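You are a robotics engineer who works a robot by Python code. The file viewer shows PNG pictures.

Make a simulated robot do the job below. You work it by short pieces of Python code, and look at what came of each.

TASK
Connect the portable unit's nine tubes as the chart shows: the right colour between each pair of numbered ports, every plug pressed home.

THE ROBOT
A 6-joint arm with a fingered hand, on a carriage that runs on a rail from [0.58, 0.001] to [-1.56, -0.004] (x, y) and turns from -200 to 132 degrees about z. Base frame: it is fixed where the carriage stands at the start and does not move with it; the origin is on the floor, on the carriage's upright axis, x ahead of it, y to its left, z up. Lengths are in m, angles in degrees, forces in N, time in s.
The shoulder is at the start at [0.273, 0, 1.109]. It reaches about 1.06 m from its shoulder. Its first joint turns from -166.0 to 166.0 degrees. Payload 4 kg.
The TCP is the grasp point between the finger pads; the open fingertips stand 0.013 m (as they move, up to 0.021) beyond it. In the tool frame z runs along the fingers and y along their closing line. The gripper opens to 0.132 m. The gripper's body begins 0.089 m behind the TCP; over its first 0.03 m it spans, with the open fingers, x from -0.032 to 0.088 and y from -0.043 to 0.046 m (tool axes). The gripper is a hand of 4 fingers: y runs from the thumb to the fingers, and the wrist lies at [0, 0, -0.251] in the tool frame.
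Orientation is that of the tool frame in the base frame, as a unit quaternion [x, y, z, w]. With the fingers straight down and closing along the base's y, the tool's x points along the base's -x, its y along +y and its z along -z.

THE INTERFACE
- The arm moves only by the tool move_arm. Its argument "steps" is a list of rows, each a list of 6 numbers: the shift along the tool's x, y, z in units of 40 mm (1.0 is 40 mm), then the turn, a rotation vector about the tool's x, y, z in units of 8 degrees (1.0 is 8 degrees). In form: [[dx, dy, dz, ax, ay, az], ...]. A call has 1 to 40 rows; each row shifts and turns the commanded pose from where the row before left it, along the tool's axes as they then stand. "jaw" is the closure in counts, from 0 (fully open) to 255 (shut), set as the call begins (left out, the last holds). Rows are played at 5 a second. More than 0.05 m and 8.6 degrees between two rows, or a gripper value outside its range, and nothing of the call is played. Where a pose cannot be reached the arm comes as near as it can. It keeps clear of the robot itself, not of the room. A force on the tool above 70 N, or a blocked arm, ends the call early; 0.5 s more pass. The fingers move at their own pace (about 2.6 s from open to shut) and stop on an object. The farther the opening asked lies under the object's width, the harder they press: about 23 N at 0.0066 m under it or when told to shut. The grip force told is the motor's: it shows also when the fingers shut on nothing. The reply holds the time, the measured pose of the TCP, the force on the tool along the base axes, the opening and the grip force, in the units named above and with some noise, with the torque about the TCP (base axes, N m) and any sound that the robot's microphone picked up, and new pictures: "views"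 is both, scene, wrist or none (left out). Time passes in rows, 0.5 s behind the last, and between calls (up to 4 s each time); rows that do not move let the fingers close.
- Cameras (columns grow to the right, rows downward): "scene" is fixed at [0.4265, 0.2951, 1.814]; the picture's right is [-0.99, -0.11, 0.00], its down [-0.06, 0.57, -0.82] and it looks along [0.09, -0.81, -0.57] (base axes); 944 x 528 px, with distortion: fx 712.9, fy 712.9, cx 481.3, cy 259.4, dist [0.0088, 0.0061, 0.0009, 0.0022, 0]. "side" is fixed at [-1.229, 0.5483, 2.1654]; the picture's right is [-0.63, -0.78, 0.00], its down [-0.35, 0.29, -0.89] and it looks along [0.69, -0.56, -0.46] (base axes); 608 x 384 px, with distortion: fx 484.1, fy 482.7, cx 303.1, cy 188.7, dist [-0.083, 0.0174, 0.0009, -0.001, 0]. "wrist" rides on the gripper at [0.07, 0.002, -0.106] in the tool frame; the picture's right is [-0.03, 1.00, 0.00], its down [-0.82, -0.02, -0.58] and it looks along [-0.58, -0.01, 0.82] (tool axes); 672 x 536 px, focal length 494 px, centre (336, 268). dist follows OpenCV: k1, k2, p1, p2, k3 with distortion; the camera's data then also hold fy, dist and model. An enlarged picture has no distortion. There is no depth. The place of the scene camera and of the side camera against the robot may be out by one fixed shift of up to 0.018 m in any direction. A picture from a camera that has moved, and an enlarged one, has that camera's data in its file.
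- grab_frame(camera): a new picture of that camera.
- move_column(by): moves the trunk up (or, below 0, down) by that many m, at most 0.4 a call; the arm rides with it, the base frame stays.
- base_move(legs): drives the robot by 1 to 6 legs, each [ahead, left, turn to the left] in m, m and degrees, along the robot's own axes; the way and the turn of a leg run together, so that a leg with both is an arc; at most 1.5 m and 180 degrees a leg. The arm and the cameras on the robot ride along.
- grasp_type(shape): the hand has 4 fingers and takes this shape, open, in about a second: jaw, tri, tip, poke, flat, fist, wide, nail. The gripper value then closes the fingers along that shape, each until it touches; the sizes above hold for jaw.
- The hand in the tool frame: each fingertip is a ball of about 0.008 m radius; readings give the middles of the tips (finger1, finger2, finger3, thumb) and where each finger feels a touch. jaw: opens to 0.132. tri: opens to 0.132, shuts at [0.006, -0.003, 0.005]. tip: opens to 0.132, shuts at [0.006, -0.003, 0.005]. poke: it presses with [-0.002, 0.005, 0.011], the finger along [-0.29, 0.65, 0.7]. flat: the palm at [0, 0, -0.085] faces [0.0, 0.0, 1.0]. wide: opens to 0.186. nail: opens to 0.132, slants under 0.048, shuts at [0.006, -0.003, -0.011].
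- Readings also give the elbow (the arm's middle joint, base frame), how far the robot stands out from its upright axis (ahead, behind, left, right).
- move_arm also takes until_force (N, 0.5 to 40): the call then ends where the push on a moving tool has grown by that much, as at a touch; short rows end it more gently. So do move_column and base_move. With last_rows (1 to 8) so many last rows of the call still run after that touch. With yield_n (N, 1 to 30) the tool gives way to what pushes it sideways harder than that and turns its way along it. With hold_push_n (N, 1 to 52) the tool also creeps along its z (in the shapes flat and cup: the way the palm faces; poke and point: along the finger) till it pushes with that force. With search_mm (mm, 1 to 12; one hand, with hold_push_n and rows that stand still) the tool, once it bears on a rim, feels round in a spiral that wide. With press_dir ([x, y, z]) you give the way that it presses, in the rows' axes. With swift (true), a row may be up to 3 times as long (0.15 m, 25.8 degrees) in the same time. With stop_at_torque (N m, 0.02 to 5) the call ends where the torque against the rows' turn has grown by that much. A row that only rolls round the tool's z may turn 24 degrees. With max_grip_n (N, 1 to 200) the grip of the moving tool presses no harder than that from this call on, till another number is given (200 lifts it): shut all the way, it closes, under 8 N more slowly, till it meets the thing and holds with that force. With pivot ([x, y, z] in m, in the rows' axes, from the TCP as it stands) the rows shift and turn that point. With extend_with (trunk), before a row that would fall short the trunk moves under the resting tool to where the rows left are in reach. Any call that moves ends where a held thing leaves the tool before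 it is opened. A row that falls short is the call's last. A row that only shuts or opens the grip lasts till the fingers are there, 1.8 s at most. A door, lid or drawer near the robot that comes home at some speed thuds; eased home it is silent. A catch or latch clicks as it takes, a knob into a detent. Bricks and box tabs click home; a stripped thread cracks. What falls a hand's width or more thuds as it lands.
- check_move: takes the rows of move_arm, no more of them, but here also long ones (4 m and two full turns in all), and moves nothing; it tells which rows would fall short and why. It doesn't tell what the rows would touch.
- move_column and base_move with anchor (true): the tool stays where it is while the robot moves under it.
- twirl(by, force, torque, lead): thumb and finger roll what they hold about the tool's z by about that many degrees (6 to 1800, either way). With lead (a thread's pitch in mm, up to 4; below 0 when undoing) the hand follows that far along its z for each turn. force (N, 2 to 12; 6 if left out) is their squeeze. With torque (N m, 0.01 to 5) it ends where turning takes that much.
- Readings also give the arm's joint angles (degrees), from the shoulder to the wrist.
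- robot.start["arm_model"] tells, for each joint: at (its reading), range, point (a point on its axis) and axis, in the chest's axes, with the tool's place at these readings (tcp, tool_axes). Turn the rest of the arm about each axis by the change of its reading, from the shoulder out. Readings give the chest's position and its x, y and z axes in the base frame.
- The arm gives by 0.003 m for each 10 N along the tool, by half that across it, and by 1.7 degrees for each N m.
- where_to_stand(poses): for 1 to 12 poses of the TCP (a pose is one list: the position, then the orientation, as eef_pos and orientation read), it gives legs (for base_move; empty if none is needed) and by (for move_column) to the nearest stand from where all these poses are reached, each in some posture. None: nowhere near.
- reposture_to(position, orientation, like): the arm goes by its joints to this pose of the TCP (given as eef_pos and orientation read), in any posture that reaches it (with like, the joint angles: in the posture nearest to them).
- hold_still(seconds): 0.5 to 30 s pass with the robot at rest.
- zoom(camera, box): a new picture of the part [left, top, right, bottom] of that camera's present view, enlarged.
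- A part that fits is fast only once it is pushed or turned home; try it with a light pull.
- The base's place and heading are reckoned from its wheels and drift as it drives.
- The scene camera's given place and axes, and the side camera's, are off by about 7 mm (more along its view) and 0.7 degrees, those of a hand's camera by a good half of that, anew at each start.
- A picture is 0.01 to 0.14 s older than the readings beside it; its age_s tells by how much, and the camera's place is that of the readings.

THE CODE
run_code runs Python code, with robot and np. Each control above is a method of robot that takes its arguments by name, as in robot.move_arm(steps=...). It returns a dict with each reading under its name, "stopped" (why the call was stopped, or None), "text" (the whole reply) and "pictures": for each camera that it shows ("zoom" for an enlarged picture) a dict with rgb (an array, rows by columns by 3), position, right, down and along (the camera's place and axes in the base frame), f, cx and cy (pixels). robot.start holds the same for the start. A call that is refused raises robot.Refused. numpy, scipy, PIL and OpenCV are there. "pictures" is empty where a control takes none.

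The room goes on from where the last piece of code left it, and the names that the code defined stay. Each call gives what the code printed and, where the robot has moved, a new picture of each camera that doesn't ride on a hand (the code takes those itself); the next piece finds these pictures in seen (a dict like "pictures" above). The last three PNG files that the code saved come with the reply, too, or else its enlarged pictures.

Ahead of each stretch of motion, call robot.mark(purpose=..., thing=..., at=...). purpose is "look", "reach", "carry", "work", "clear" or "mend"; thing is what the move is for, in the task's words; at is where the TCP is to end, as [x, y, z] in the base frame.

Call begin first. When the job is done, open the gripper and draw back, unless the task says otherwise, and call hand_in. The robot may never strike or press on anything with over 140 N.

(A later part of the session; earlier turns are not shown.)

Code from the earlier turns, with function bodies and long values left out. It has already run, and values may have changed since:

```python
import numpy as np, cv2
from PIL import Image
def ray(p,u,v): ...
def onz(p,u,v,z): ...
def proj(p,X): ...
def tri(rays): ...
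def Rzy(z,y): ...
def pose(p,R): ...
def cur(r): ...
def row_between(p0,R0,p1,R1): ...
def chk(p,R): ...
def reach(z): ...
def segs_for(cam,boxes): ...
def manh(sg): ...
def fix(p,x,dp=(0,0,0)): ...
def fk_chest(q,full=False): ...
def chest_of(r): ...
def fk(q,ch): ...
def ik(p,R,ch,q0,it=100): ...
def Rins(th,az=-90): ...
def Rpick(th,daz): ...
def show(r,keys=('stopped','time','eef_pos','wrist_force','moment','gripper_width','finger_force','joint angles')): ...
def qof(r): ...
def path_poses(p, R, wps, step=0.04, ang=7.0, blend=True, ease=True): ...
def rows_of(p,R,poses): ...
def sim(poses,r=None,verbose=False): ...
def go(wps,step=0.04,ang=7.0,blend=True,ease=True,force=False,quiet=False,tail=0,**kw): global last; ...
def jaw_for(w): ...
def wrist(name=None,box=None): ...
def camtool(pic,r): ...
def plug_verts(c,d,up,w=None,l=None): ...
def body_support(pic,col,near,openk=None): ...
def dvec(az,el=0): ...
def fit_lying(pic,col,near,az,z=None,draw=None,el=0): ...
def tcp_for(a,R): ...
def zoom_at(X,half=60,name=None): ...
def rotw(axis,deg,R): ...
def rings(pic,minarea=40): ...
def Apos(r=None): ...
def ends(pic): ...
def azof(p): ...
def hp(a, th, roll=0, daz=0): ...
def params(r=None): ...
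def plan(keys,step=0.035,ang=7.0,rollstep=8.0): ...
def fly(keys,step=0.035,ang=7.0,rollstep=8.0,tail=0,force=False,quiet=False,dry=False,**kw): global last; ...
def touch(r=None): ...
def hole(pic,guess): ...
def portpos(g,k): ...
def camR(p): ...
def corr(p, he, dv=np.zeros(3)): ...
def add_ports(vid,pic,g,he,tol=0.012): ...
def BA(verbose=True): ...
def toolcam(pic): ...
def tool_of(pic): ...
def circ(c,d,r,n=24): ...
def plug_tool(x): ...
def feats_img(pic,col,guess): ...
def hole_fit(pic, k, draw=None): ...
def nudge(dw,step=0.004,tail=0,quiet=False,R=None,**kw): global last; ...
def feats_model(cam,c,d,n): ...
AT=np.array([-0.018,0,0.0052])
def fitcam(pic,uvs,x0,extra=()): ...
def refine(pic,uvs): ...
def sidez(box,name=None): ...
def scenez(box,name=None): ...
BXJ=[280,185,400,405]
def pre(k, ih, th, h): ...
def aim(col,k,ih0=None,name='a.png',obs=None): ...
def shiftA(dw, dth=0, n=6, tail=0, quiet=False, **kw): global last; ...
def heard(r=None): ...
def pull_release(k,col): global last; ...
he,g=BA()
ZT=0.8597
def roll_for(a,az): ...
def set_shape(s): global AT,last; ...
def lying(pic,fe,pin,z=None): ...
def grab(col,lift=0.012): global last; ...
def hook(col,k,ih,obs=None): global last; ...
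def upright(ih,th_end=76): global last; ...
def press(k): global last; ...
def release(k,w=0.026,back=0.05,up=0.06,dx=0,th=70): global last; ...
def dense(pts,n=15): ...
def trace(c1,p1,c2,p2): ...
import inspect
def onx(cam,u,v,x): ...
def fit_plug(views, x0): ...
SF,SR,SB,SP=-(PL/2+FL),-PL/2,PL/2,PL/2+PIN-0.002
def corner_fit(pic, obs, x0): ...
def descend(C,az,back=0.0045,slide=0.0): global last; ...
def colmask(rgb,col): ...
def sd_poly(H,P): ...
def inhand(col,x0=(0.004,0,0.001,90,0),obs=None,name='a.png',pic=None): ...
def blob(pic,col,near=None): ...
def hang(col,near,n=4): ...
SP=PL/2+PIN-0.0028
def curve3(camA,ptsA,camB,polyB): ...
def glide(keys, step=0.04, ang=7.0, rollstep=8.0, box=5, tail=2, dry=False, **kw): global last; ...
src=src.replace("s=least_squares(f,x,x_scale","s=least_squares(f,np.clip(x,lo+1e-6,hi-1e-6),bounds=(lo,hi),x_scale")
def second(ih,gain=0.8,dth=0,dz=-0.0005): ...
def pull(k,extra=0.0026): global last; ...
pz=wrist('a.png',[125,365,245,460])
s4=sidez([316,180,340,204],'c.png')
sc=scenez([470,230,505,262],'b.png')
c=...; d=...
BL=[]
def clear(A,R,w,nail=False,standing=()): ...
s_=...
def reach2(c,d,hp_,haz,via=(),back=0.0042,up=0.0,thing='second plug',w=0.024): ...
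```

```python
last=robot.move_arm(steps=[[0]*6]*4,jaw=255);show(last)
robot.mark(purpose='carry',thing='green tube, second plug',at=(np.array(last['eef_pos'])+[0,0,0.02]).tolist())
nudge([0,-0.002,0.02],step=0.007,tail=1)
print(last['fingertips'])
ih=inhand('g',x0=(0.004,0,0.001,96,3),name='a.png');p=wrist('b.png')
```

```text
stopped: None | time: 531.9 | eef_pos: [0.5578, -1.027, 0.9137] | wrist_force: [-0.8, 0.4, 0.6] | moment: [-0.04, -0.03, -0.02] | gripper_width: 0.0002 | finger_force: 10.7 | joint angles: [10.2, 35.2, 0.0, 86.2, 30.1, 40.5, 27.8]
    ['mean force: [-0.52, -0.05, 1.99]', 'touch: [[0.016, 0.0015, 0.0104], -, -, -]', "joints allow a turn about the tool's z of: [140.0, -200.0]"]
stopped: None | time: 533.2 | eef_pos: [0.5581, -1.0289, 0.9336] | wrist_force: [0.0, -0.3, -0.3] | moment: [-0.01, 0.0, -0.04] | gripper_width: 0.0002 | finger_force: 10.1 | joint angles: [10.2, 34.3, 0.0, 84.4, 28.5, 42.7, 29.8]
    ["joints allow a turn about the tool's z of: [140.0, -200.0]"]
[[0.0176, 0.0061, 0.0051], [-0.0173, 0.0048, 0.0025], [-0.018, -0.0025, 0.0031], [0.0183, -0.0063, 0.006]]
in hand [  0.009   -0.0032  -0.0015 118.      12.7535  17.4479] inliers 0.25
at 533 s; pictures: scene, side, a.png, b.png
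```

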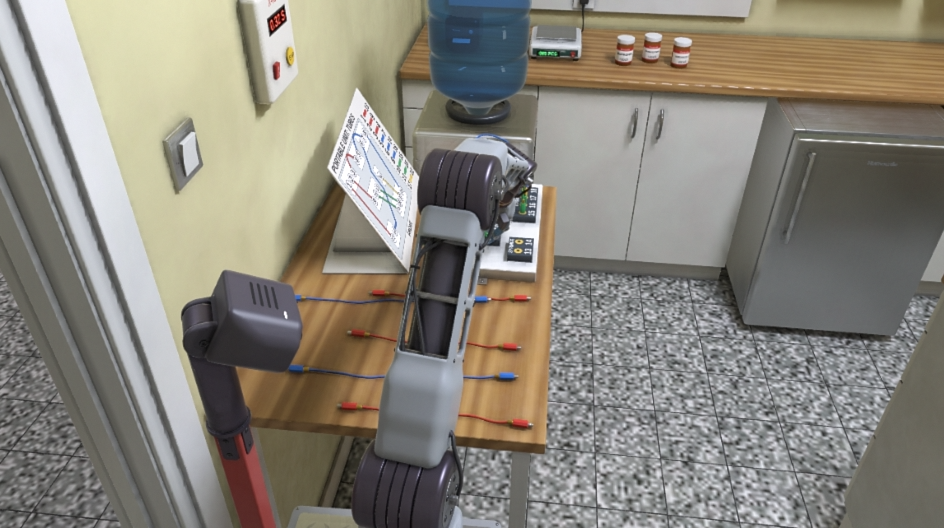

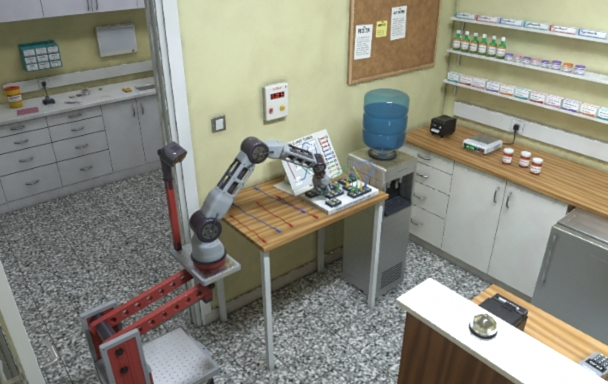

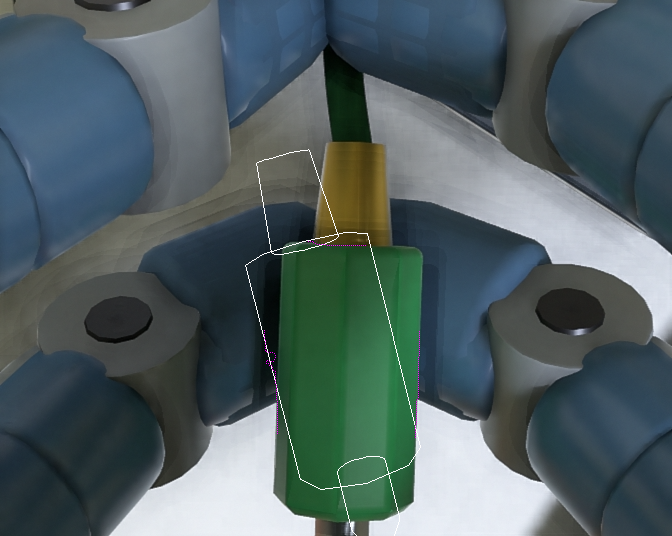

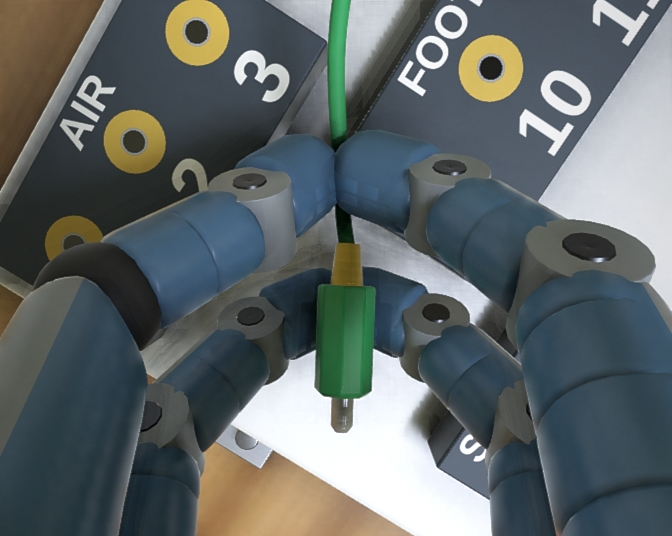

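```python
R=Rpick(118,108);A=np.array([0.543,-1.016,0.9035])
robot.mark(purpose='mend',thing='green tube, second plug',at=tcp_for(A,R).tolist())
go([(tcp_for(A+[0,0,0.012],R),R),(tcp_for(A,R),R)],step=0.008,ang=5,tail=1)
p0=wrist('b.png')
last=robot.move_arm(steps=[[0]*6]*3,jaw=jaw_for(0.021));show(last)
p=wrist('a.png');s4=sidez([316,184,338,204],'c.png');print(Apos())
```

```text
stopped: None | time: 534.9 | eef_pos: [0.5481, -1.029, 0.9165] | wrist_force: [-0.6, -1.0, -0.2] | moment: [-0.02, -0.02, 0.0] | gripper_width: 0.0002 | finger_force: 10.0 | joint angles: [8.5, 33.4, 0.0, 88.6, 20.8, 34.0, 50.1]
    ["joints allow a turn about the tool's z of: [120.0, -220.0]"]
stopped: None | time: 536.2 | eef_pos: [0.5481, -1.0289, 0.9168] | wrist_force: [0.0, 0.5, -0.1] | moment: [-0.02, 0.03, -0.03] | gripper_width: 0.0212 | finger_force: 0.0 | joint angles: [8.5, 33.4, 0.0, 88.6, 20.8, 34.0, 50.1]
    ['mean force: [-0.08, -0.03, -0.18]', "joints allow a turn about the tool's z of: [120.0, -220.0]"]
[ 0.5439 -1.0161  0.9038]
at 536 s; pictures: scene, side, b.png, a.png, c.png
```

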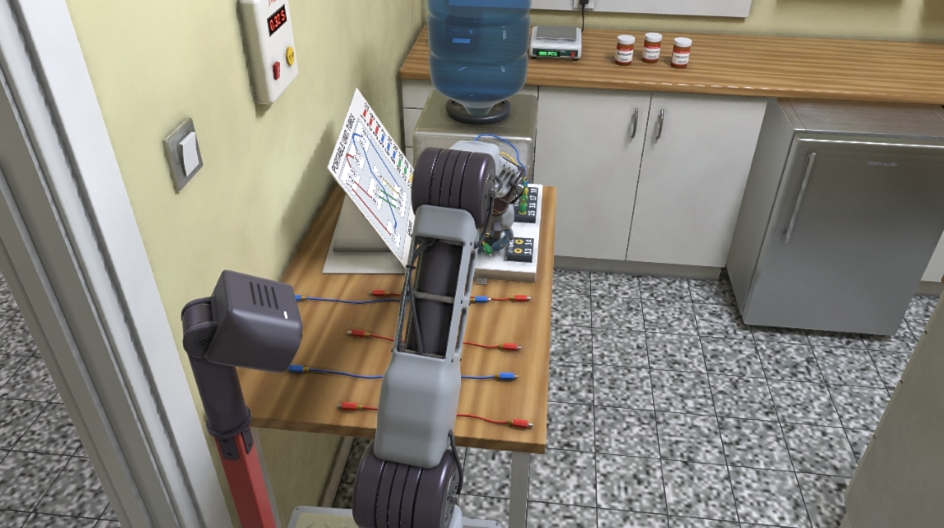

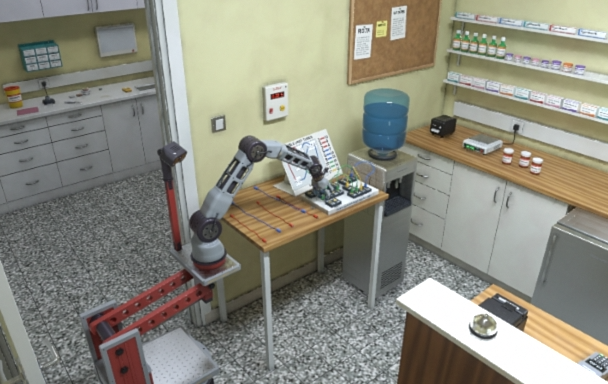

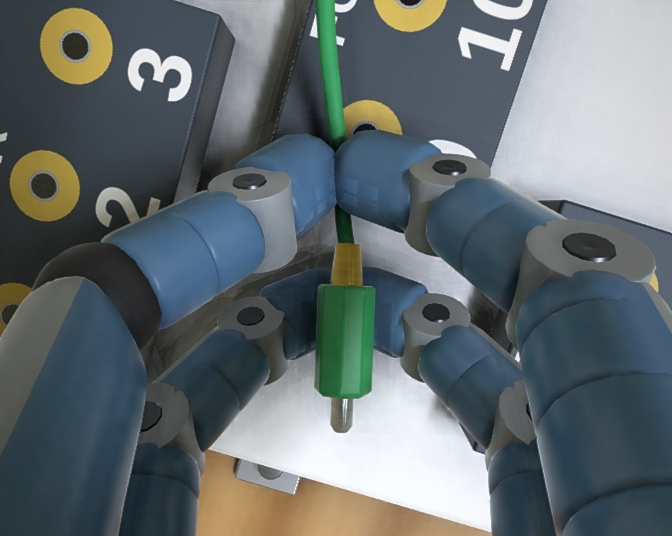

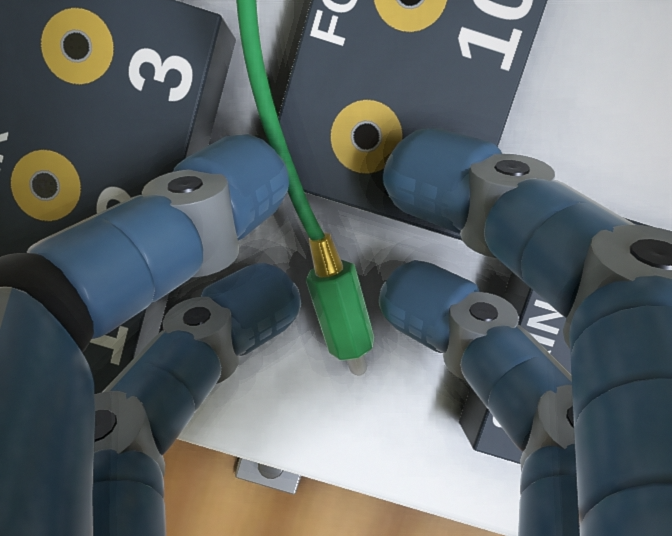

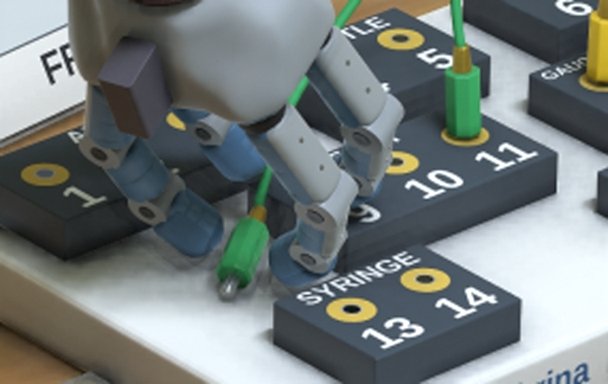

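```python
pz=wrist(None,BXJ)
src=src.replace("x0[3]-22,-14,-24]","x0[3]-22,-20,-24]").replace("x0[3]+22,14,24]","x0[3]+22,20,24]");exec(src)
ih=inhand('g',x0=(0.004,-0.001,0.002,96,12),name='a.png',pic=pz)
cc,dd,_=plug_tool(ih['x']);tc=toolcam(pz)
obs={s_:proj(tc,cc+dd*s_)[0] for s_ in (SF,SR,SB,SP)}
c,d=fit_plug([(corr(pz,he),obs,2),(s4,{SF:(260,208),SB:(234,273),SP:(228,290)},4)],[0.543,-1.012,0.9,120,22])
pp,R=tool_of(pz);print('in tool from A',R.T@(c-(pp+R@AT)),R.T@d, 'pin ball z',(c+d*SP)[2])
```

```text
in hand [ 0.0047 -0.0016  0.0016 96.9042 12.7542  9.2219] inliers 0.91
centre [ 0.5413 -1.0112  0.8999] az,pitch [122.   20.1] res [-0.  -0.  -0.  -0.1 -0.   0.   0.   0.1  0.2 -0.5 -0.1  0.8  0.2 -0.2]
in tool from A [-0.0051 -0.0005  0.0014] [-0.967   0.2218 -0.1247] pin ball z 0.8931563889812137
at 536 s; pictures: a.png
```

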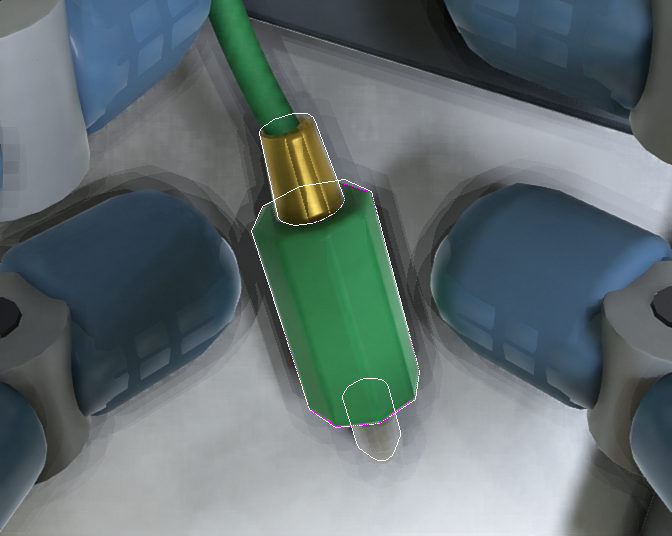

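```python
R=Rpick(118,119);A=c-d*0.0042-R[:,2]*0.0015
print(clear(A,R,0.021))
robot.mark(purpose='mend',thing='green tube, second plug',at=tcp_for(A,R).tolist())
go([(tcp_for(A,R),R)],step=0.004,ang=5,tail=1,quiet=True);print(Apos()-A)
def softgrab(col,x0=(0.004,0,0.0015,96,0),lift=0.02):
    global last
    last=robot.move_arm(steps=[[0]*6]*3,jaw=255,max_grip_n=6);show(last)
    last=robot.move_arm(steps=[[0]*6]*2,jaw=255,max_grip_n=200);show(last)
    robot.mark(purpose='carry',thing='second plug of the tube',at=(np.array(last['eef_pos'])+[0,0,lift]).tolist())
    nudge([0,-0.002,lift],step=0.007,tail=1);print(last['fingertips'])
    return inhand(col,x0=x0,name='a.png')
ih=softgrab('g');p=wrist('b.png')
```

```text
(np.float64(0.003), 3, array([0.018, 0.019, 0.006]))
[-0.0013  0.0001  0.0002]
stopped: None | time: 539.2 | eef_pos: [0.5479, -1.0248, 0.9156] | wrist_force: [0.9, 1.0, 2.1] | moment: [-0.01, -0.05, 0.08] | gripper_width: 0.0002 | finger_force: 5.6 | joint angles: [10.2, 34.4, 0.0, 86.8, 26.9, 39.0, 34.3]
    ['mean force: [0.19, 0.91, 1.46]', 'touch: [-, [-0.0191, 0.0072, 0.0046], [-0.0181, -0.0065, 0.006], -]', "joints allow a turn about the tool's z of: [130.0, -200.0]"]
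stopped: None | time: 539.9 | eef_pos: [0.5477, -1.025, 0.9151] | wrist_force: [0.4, 1.5, 2.0] | moment: [-0.02, -0.02, 0.07] | gripper_width: 0.0002 | finger_force: 23.3 | joint angles: [10.2, 34.5, 0.0, 86.8, 26.8, 39.0, 34.4]
    ['mean force: [1.02, 1.02, 2.0]', 'touch: [-, [-0.0195, 0.0069, 0.0041], [-0.018, -0.005, 0.0045], -]', "joints allow a turn about the tool's z of: [130.0, -200.0]"]
stopped: None | time: 541.1 | eef_pos: [0.5473, -1.0265, 0.9337] | wrist_force: [-0.8, 1.4, 0.1] | moment: [-0.01, 0.03, -0.01] | gripper_width: 0.0002 | finger_force: 23.2 | joint angles: [10.1, 33.6, 0.0, 85.1, 25.4, 41.2, 36.3]
    ['touch: [-, [-0.0189, 0.0061, 0.0038], [-0.0182, -0.0059, 0.0059], -]', "joints allow a turn about the tool's z of: [130.0, -210.0]"]
[[0.0172, 0.0073, 0.0055], [-0.0175, 0.0124, 0.0047], [-0.0181, -0.0109, 0.0054], [0.0174, -0.0034, 0.0053]]
in hand [  0.006   -0.0005   0.0019 100.7239   1.1139   0.4857] inliers 0.94
at 543 s; pictures: scene, side, a.png, b.png
```

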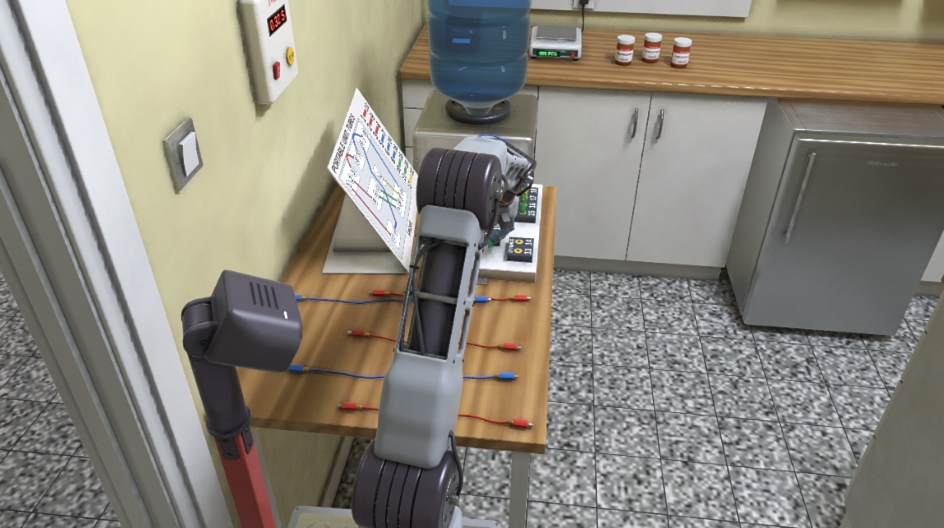

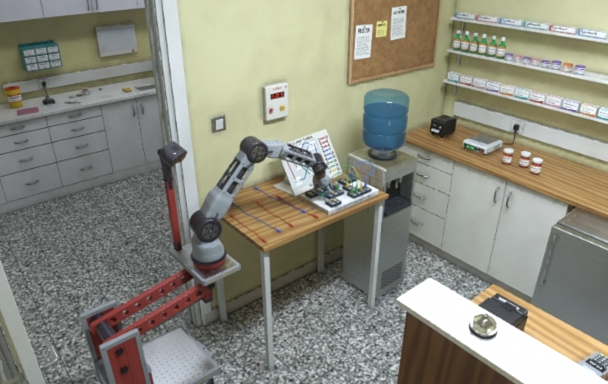

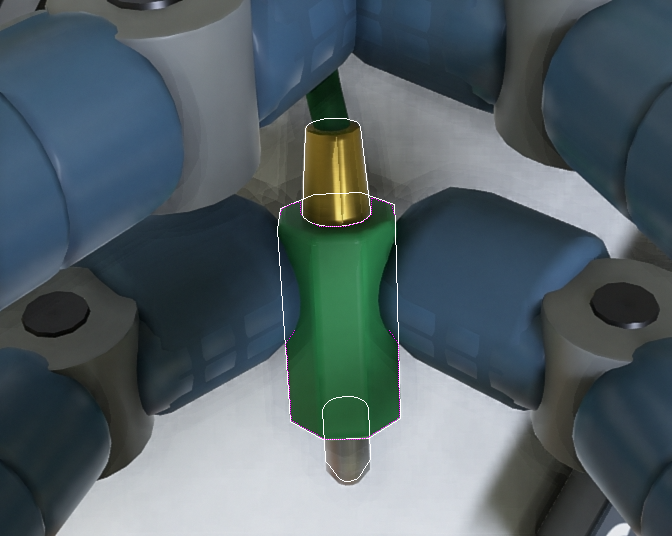

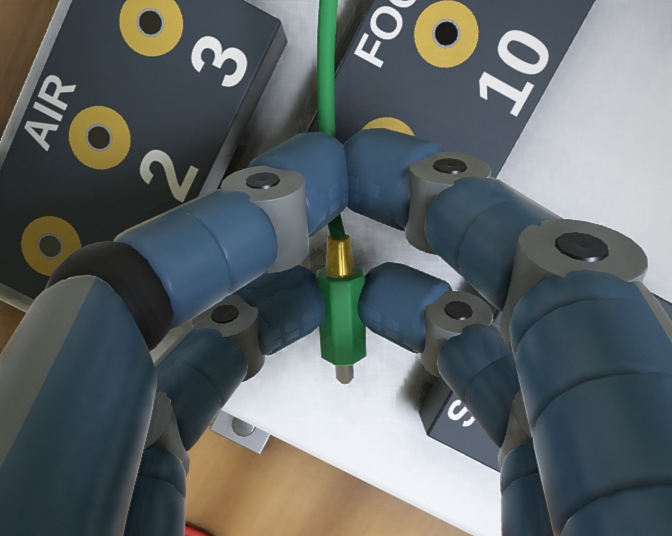

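```python
k=10;TH=83;apre=pre(k,ih,TH,0.013);print(apre)
robot.mark(purpose='carry',thing='green plug to port 10',at=hp(apre,TH)[0].tolist())
fly([([0.54,-1.04,0.975],47,-12),([0.542,-1.085,1.005],73,0),(apre+[-0.001,0.0,0.025],TH,0),(apre,TH,0)],step=0.025,tail=2,jaw=255)
s3=sidez([305,155,385,215],'c.png');p=wrist('b.png')
ih=aim('g',k,ih)
```

```text
[ 0.5497 -1.1007  0.9474]
stopped: None | time: 546.5 | eef_pos: [0.5514, -1.0993, 0.9669] | wrist_force: [-0.1, 0.5, 0.1] | moment: [0.02, -0.02, 0.02] | gripper_width: 0.0002 | finger_force: 23.7 | joint angles: [4.0, 37.3, 0.0, 107.9, 0.1, -48.0, 90.1]
    ['mean force: [0.51, 0.17, -0.22]', 'touch: [-, [-0.0185, 0.0075, 0.0033], [-0.0178, -0.0063, 0.0048], -]', "joints allow a turn about the tool's z of: [80.0, -260.0]"]
in hand [  0.0055  -0.0006   0.0011 100.4653   0.8395  -1.236 ] inliers 0.86
hole [ 0.5487 -1.0946  0.9068] r 0.00914 68 grid [ 0.5498 -1.0939  0.9068] | tip [ 0.5495 -1.093   0.9214] dir [-0.0011  0.3048 -0.9524] | hole-tip [-0.0008 -0.0016 -0.0146] | pose [ 0.5491 -1.0976  0.9668]
at 547 s; pictures: scene, side, c.png, b.png, a.png
```

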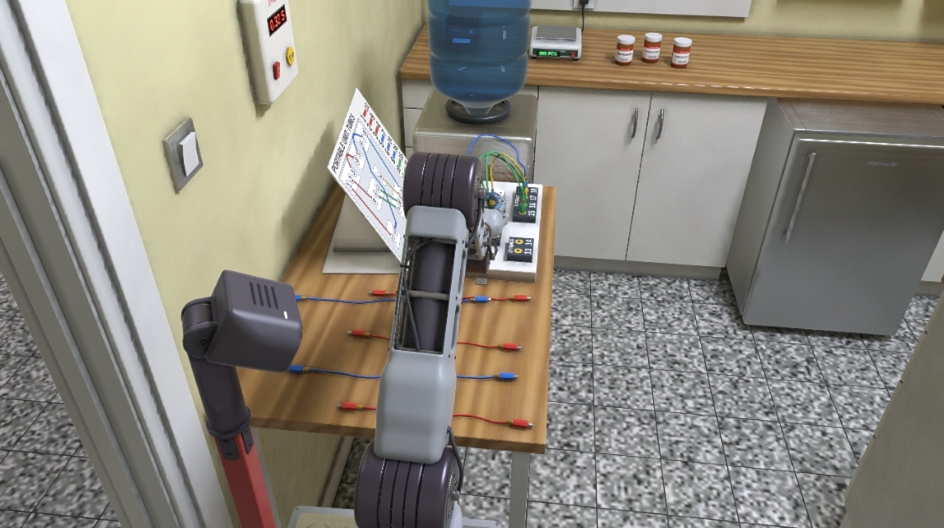

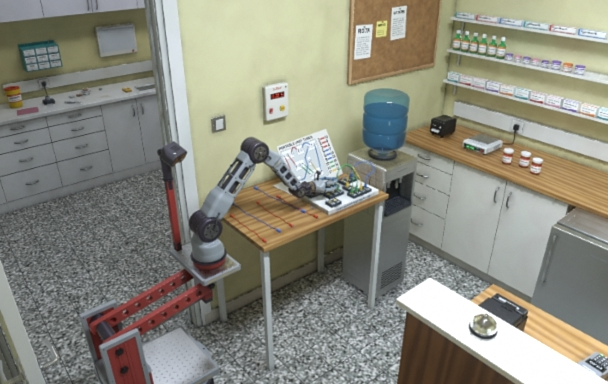

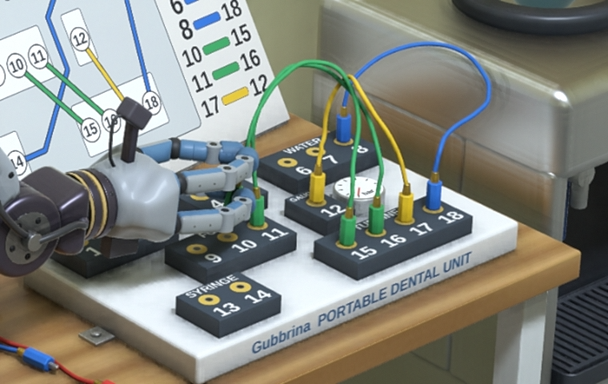

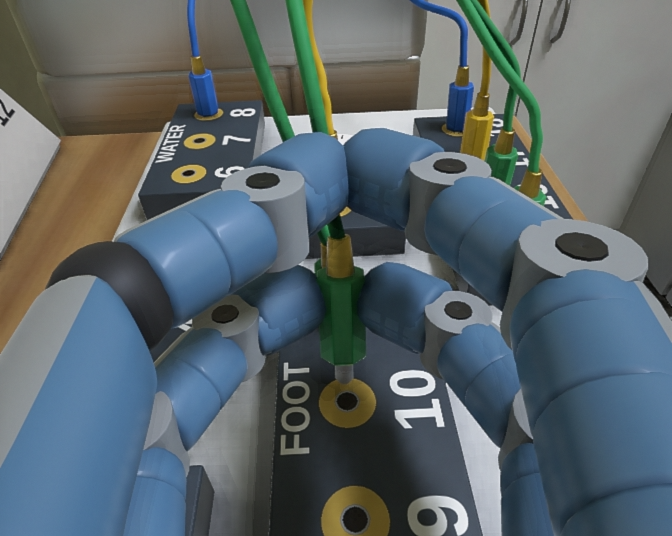

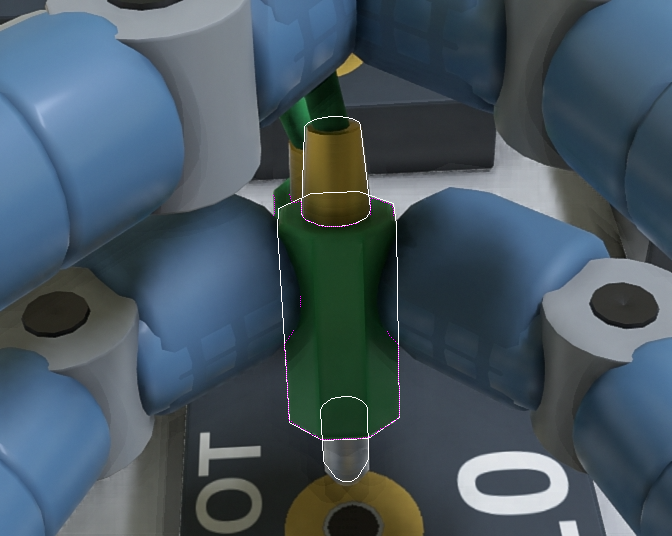

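```python
def seat(col,k,ih,th_end=78):
    ih=hook(col,k,ih);dp=ih['hole'][2]-ih['tipw'][2];print('depth',dp)
    Image.open('a.png').save('b.png')
    if 0.0005<dp<0.005 and np.hypot(*ih['delta'][:2])<0.002:
        upright(ih,th_end=th_end)
        ih=aim(col,k,dict(x=np.r_[ih['x'][:3],th_end+4,0]));ih['ok']=True
    else: ih['ok']=False
    return ih
ih=seat('g',k,ih)
```

```text
in hand [  0.0054  -0.0005   0.0009 101.2503   0.6198  -2.5387] inliers 0.7
hole [ 0.5498 -1.0951  0.9068] r 0.00909 62 grid [ 0.5498 -1.0939  0.9068] | tip [ 0.5501 -1.0957  0.9105] dir [ 0.0057  0.3169 -0.9485] | hole-tip [-0.0002  0.0005 -0.0037] | pose [ 0.5494 -1.1007  0.9557]
stopped: stopped in row 7: the force on the tool changed by as much as was asked; the commanded pose now lies on the row's line, as far along as the tool got | time: 549.6 | eef_pos: [0.5499, -1.1018, 0.9521] | wrist_force: [0.0, -0.8, 1.7] | moment: [0.03, 0.03, 0.01] | gripper_width: 0.0002 | finger_force: 22.8 | joint angles: [4.0, 39.2, 0.0, 107.5, 0.0, -49.4, 90.1]
    ['touch: [-, [-0.0187, 0.0072, 0.0051], [-0.0183, -0.0054, 0.0046], -]', "joints allow a turn about the tool's z of: [80.0, -260.0]", "stopped in row 7: the force on the tool changed by as much as was asked; the commanded pose now lies on the row's line, as far along as the tool got"]
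in hand [  0.0053  -0.0006   0.0009 101.1535   0.5127  -6.0627] inliers 0.62
hole [ 0.5507 -1.0955  0.9068] r 0.00923 52 grid [ 0.5498 -1.0939  0.9068] | tip [ 0.551  -1.0951  0.9071] dir [ 0.0069  0.3158 -0.9487] | hole-tip [-0.0003 -0.0004 -0.0003] | pose [ 0.5504 -1.1001  0.9521]
depth -0.0002803089805523129
at 550 s; pictures: scene, side, a.png, b.png
```

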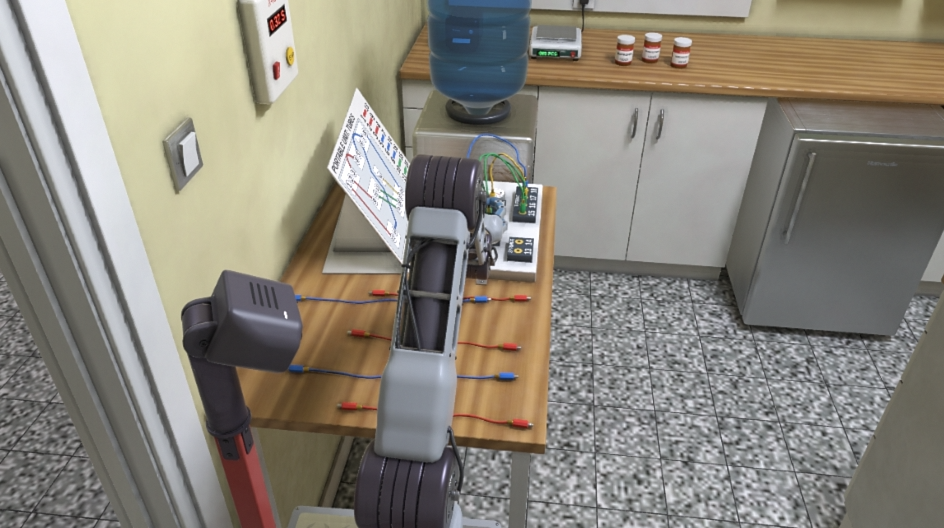

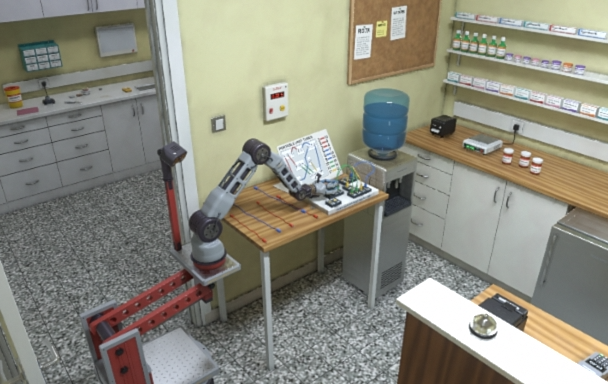

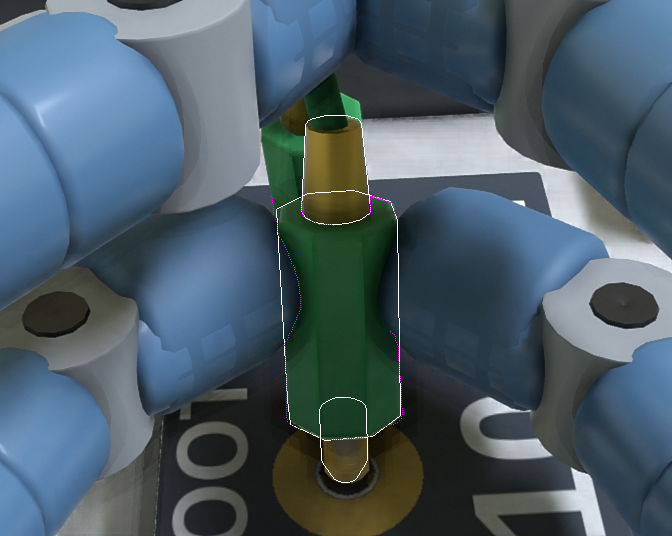

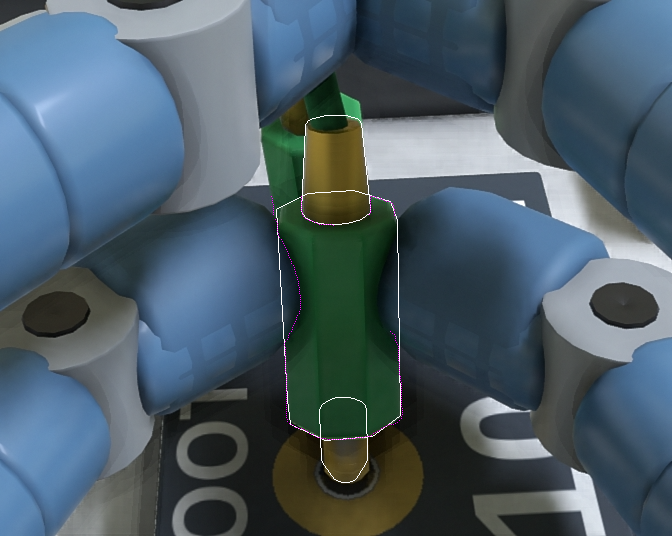

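```python
nudge([-0.0003,-0.0002,-0.0008],quiet=True)
upright(ih,th_end=78)
ih=aim('g',k,dict(x=np.r_[ih['x'][:3],83,0]))
```

```text
stopped: None | time: 553.4 | eef_pos: [0.5485, -1.0936, 0.9512] | wrist_force: [-0.6, -0.6, 1.0] | moment: [-0.08, 0.0, 0.1] | gripper_width: 0.0067 | finger_force: 0.0 | joint angles: [4.1, 36.9, 0.0, 108.2, -0.1, -43.4, 90.4]
    ['mean force: [-0.01, -1.22, 0.83]', 'touch: [-, [-0.0196, 0.0061, 0.0062], [-0.0185, -0.0071, 0.0057], -]', "joints allow a turn about the tool's z of: [80.0, -260.0]"]
[[0.0187, 0.0115, 0.0056], [-0.0183, 0.012, 0.0045], [-0.0181, -0.0126, 0.0062], [0.0181, -0.0104, 0.0049]]
in hand [ 0.0003 -0.0007  0.0017 88.3384  2.3914  0.7574] inliers 0.79
hole [ 0.5503 -1.0942  0.9068] r 0.00905 50 grid [ 0.5498 -1.0939  0.9068] | tip [ 0.5504 -1.0926  0.9079] dir [-0.0283  0.1759 -0.984 ] | hole-tip [-0.     -0.0016 -0.0011] | pose [ 0.5503 -1.0934  0.9492]
at 554 s; pictures: scene, side, a.png
```

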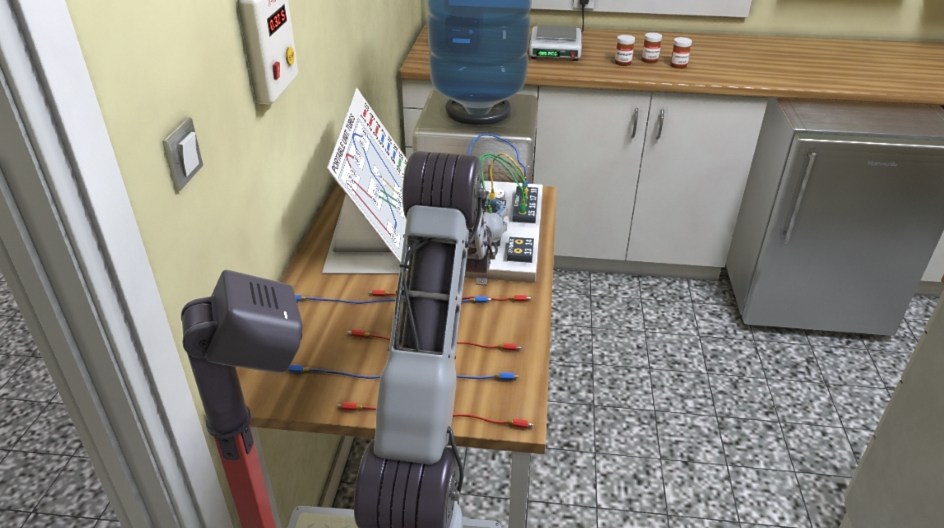

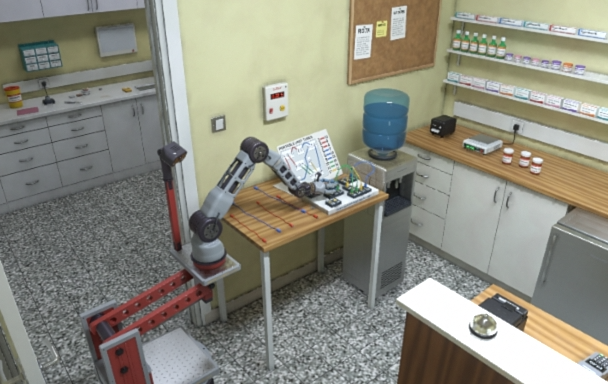

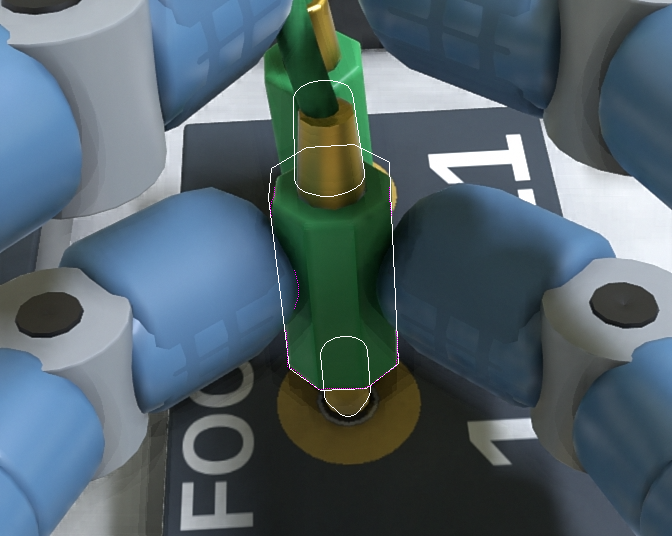

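```python
pz=ih['pic']
ih2=corner_fit(pz,dict(rbL=(274,188),rbR=(391,180),rnL=(306,227),rnR=(356,225),fnL=(320,390),fnR=(367,388),fsL=(290,366),fsR=(398,362),fe=(325,112),pin=(348,417)),[0.003,-0.0007,0.003,85,2])
pp,R=tool_of(pz);ih2['dw']=R@ih2['d'];print(pp+R@ih2['tip'],ih2['dw'],ih['hole'])
```

```text
in hand [ 0.0042 -0.0007  0.005  86.2227  2.1916 -0.943 ] res [ 0.3 -5.7 -0.6 -4.  -0.2  0.5 -0.   0.5  0.8  0.2 -0.3  0.5  0.7  1.  -0.4  1.3  0.3  0.  -0.4 -3.9  2.8]
[ 0.5503 -1.0961  0.9034] [-0.0262  0.1395 -0.9899] [ 0.5503 -1.0942  0.9068]
at 554 s; pictures: none, as the robot has not moved
```

```python
last=robot.move_arm(steps=[[0]*6]*2,jaw=255);show(last)
f=dvec(azof(portpos(g,k)))
shiftA(-f*0.003+[-0.0003,0,-0.0007],dth=3,n=4,tail=2)
ih=aim('g',k,dict(x=np.r_[0.003,-0.0005,0.003,82,0]))
```

```text
stopped: None | time: 556.0 | eef_pos: [0.5486, -1.0932, 0.9509] | wrist_force: [-0.4, 0.3, -0.6] | moment: [0.0, -0.01, 0.0] | gripper_width: 0.0002 | finger_force: 12.1 | joint angles: [4.1, 36.9, 0.0, 108.2, -0.1, -43.3, 90.4]
    ['mean force: [-0.12, -0.43, 0.38]', "joints allow a turn about the tool's z of: [80.0, -260.0]"]
stopped: None | time: 557.8 | eef_pos: [0.551, -1.09, 0.9489] | wrist_force: [-0.4, 0.2, 0.3] | moment: [0.01, 0.0, 0.02] | gripper_width: 0.0002 | finger_force: 23.4 | joint angles: [4.1, 37.8, 0.0, 109.5, -0.2, -48.6, 90.6]
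    ['mean force: [0.0, -0.07, 0.11]', "joints allow a turn about the tool's z of: [80.0, -260.0]"]
Traceback (most recent call last):
  File "code177", line 4, in <module>
    ih=aim('g',k,dict(x=np.r_[0.003,-0.0005,0.003,82,0]))
  File "code68", line 17, in aim
    ih=inhand(col,x0=ih0['x'] if ih0 else (0.002,0,0.001,90,0),pic=pic2,name=name,obs=obs)
ValueError: attempt to get argmax of an empty sequence
at 558 s; pictures: scene, side, 901_zoom.png, 902_zoom.png
```

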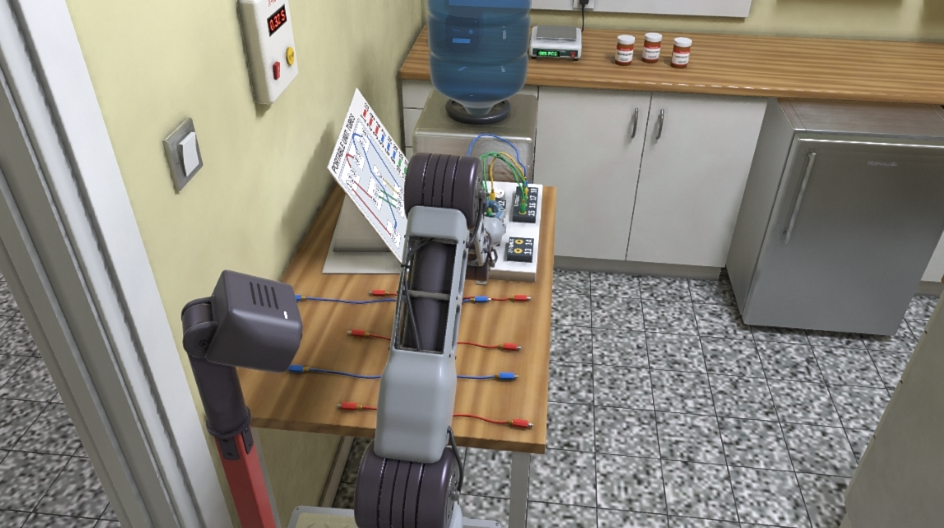

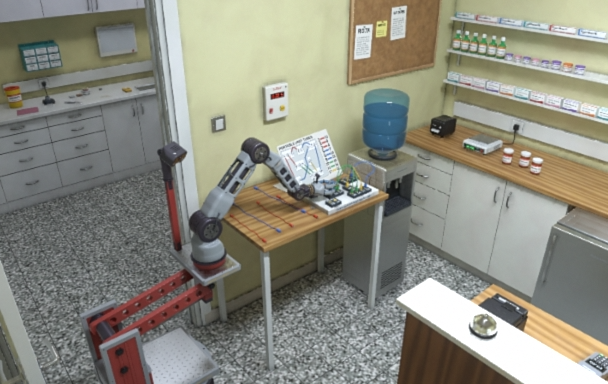

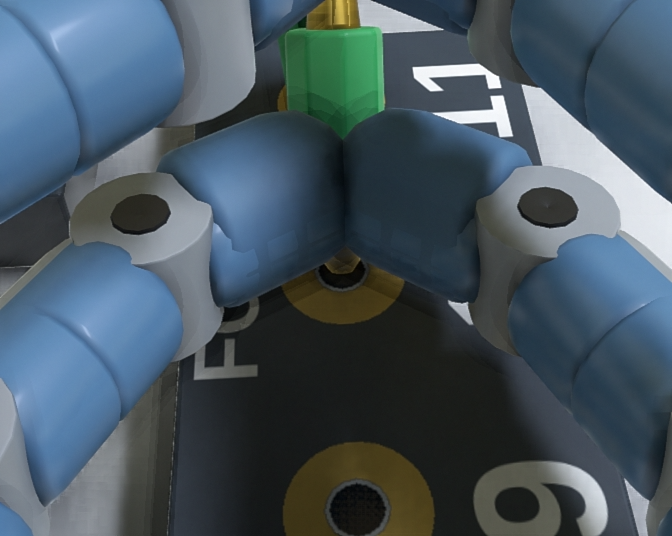

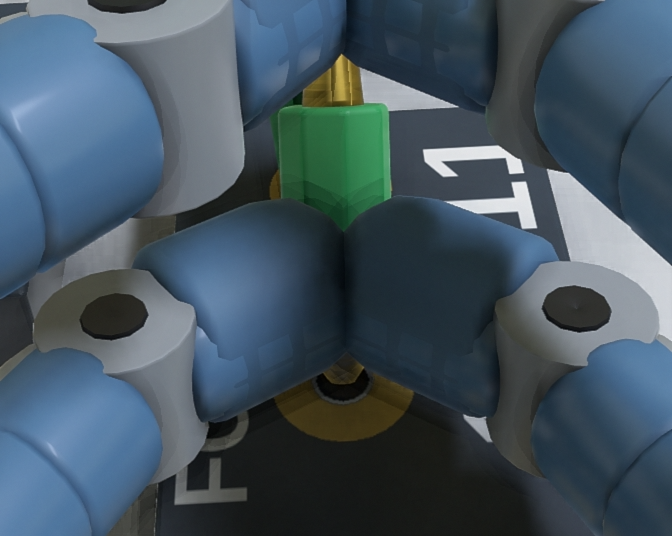

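```python
pz=wrist('a.png',BXJ);s4=sidez([325,175,350,200],'c.png');p=wrist('b.png');print(params())
```

```text
[ 0.551  -1.0924  0.9303 81.2738  0.3924]
at 558 s; pictures: a.png, c.png, b.png
```

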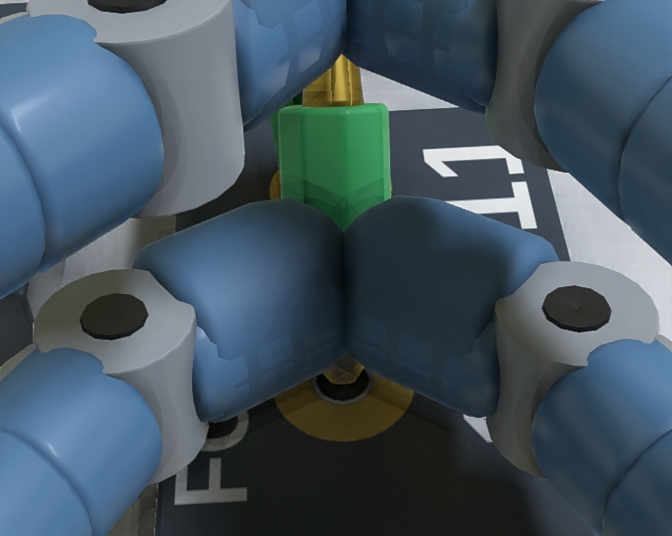

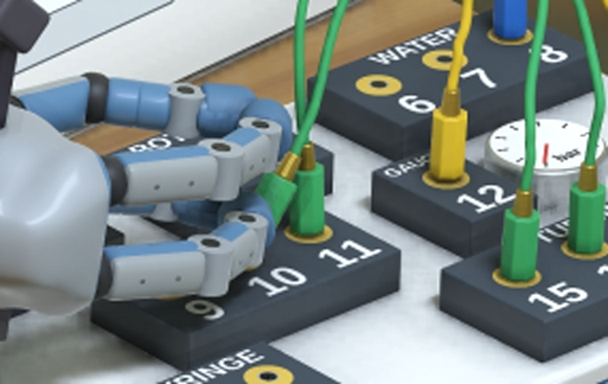

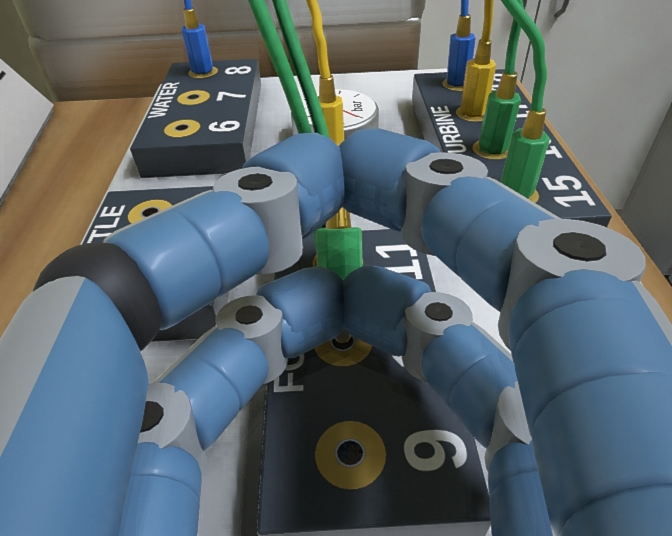

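```python
robot.mark(purpose='mend',thing='green plug at port 10',at=list(last['eef_pos']))
last=robot.move_arm(steps=[[0]*6]*2,jaw=jaw_for(0.021));show(last)
pz=wrist('a.png',BXJ);s4=sidez([325,175,350,200],'c.png');p=wrist('b.png')
```

```text
stopped: None | time: 559.0 | eef_pos: [0.551, -1.09, 0.9489] | wrist_force: [0.1, 0.2, -0.2] | moment: [-0.05, 0.01, 0.01] | gripper_width: 0.0208 | finger_force: 0.1 | joint angles: [4.1, 37.8, 0.0, 109.5, -0.2, -48.6, 90.6]
    ['mean force: [-0.15, -0.05, 0.1]', "joints allow a turn about the tool's z of: [80.0, -260.0]"]
at 559 s; pictures: scene, side, a.png, c.png, b.png
```

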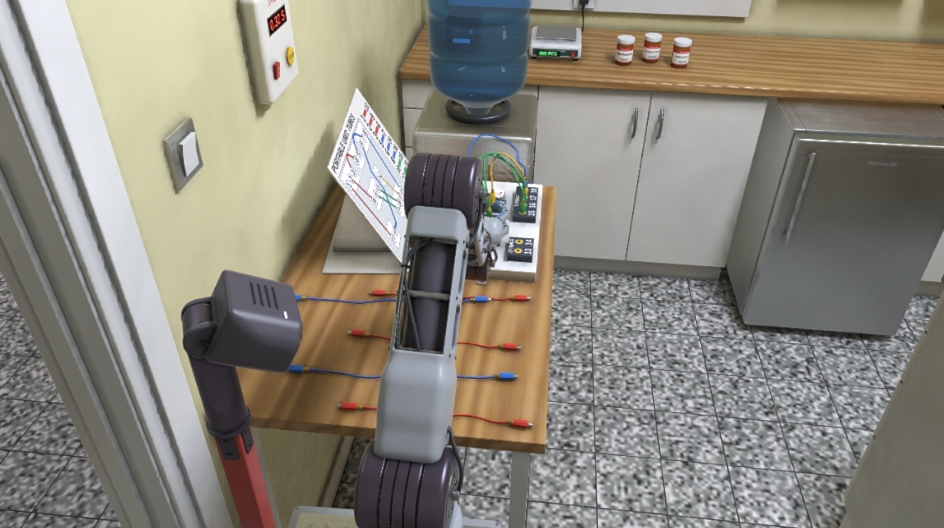

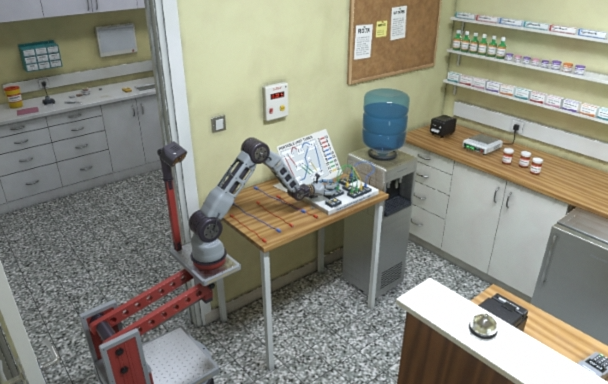

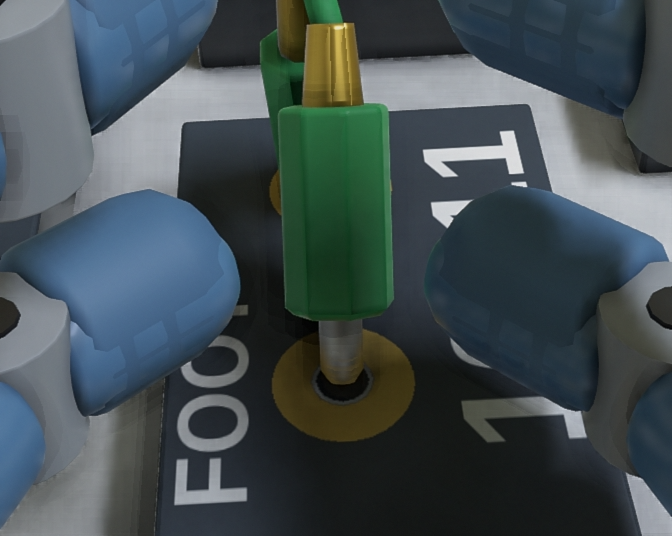

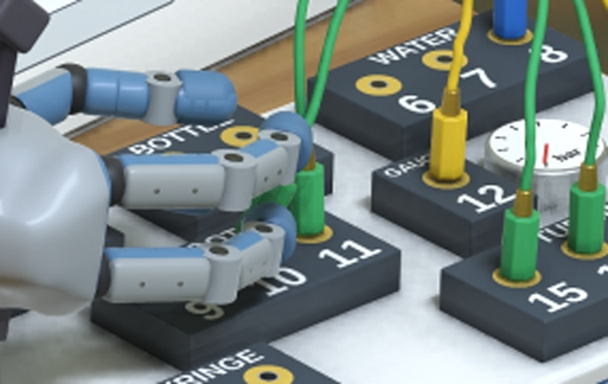

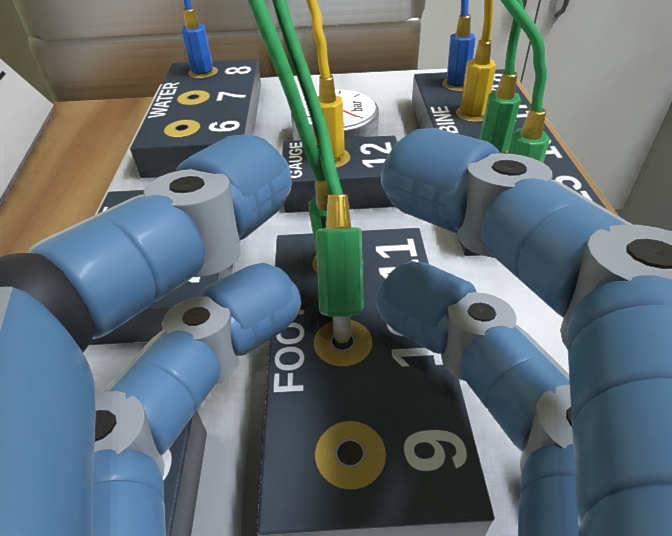

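```python
c,d=fit_plug([(corr(pz,he),{SF:(331,23),SR:(334,104),SB:(339,312),SP:(341,363)},2),(s4,{SF:(294,156),SR:(281,181)},5)],[0.55,-1.106,0.924,90,57])
hole,_,_=hole_fit(pz,10);print('ball',c+d*SP,'hole',hole)
pp,R=tool_of(pz);n=np.cross(R[:,1],d);n*=np.sign(n@R[:,2]);A=c-d*0.0035+n*0.002
dA=A-(pp+R@AT);print(dA,n)
robot.mark(purpose='mend',thing='green plug at port 10',at=(pp+dA).tolist())
nudge(dA,step=0.005,tail=2)
pz=wrist('b.png',BXJ)
ih=inhand('g',x0=(0.0035,0,-0.001,114,0),name='a.png',pic=pz)
```

```text
centre [ 0.5495 -1.1076  0.924 ] az,pitch [87.9 51.8] res [ 0.1 -0.4 -0.2  0.6  0.2 -0.1 -0.1  0.1  0.5 -0.3  0.4 -0.6]
ball [ 0.5499 -1.0955  0.9086] hole [ 0.5498 -1.094   0.9068]
[-0.     -0.0202 -0.0038] [-0.0272 -0.7856 -0.6182]
stopped: None | time: 560.4 | eef_pos: [0.5501, -1.1092, 0.9467] | wrist_force: [-0.5, -0.8, 0.0] | moment: [0.01, 0.01, -0.02] | gripper_width: 0.0208 | finger_force: 0.1 | joint angles: [4.1, 39.9, 0.0, 105.5, -0.1, -46.6, 90.5]
    ['mean force: [0.21, -0.41, -0.03]', "joints allow a turn about the tool's z of: [80.0, -260.0]"]
in hand [  0.005   -0.0002  -0.0015 119.2231   0.3816  20.4252] inliers 0.72
at 560 s; pictures: scene, side, b.png, a.png
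```

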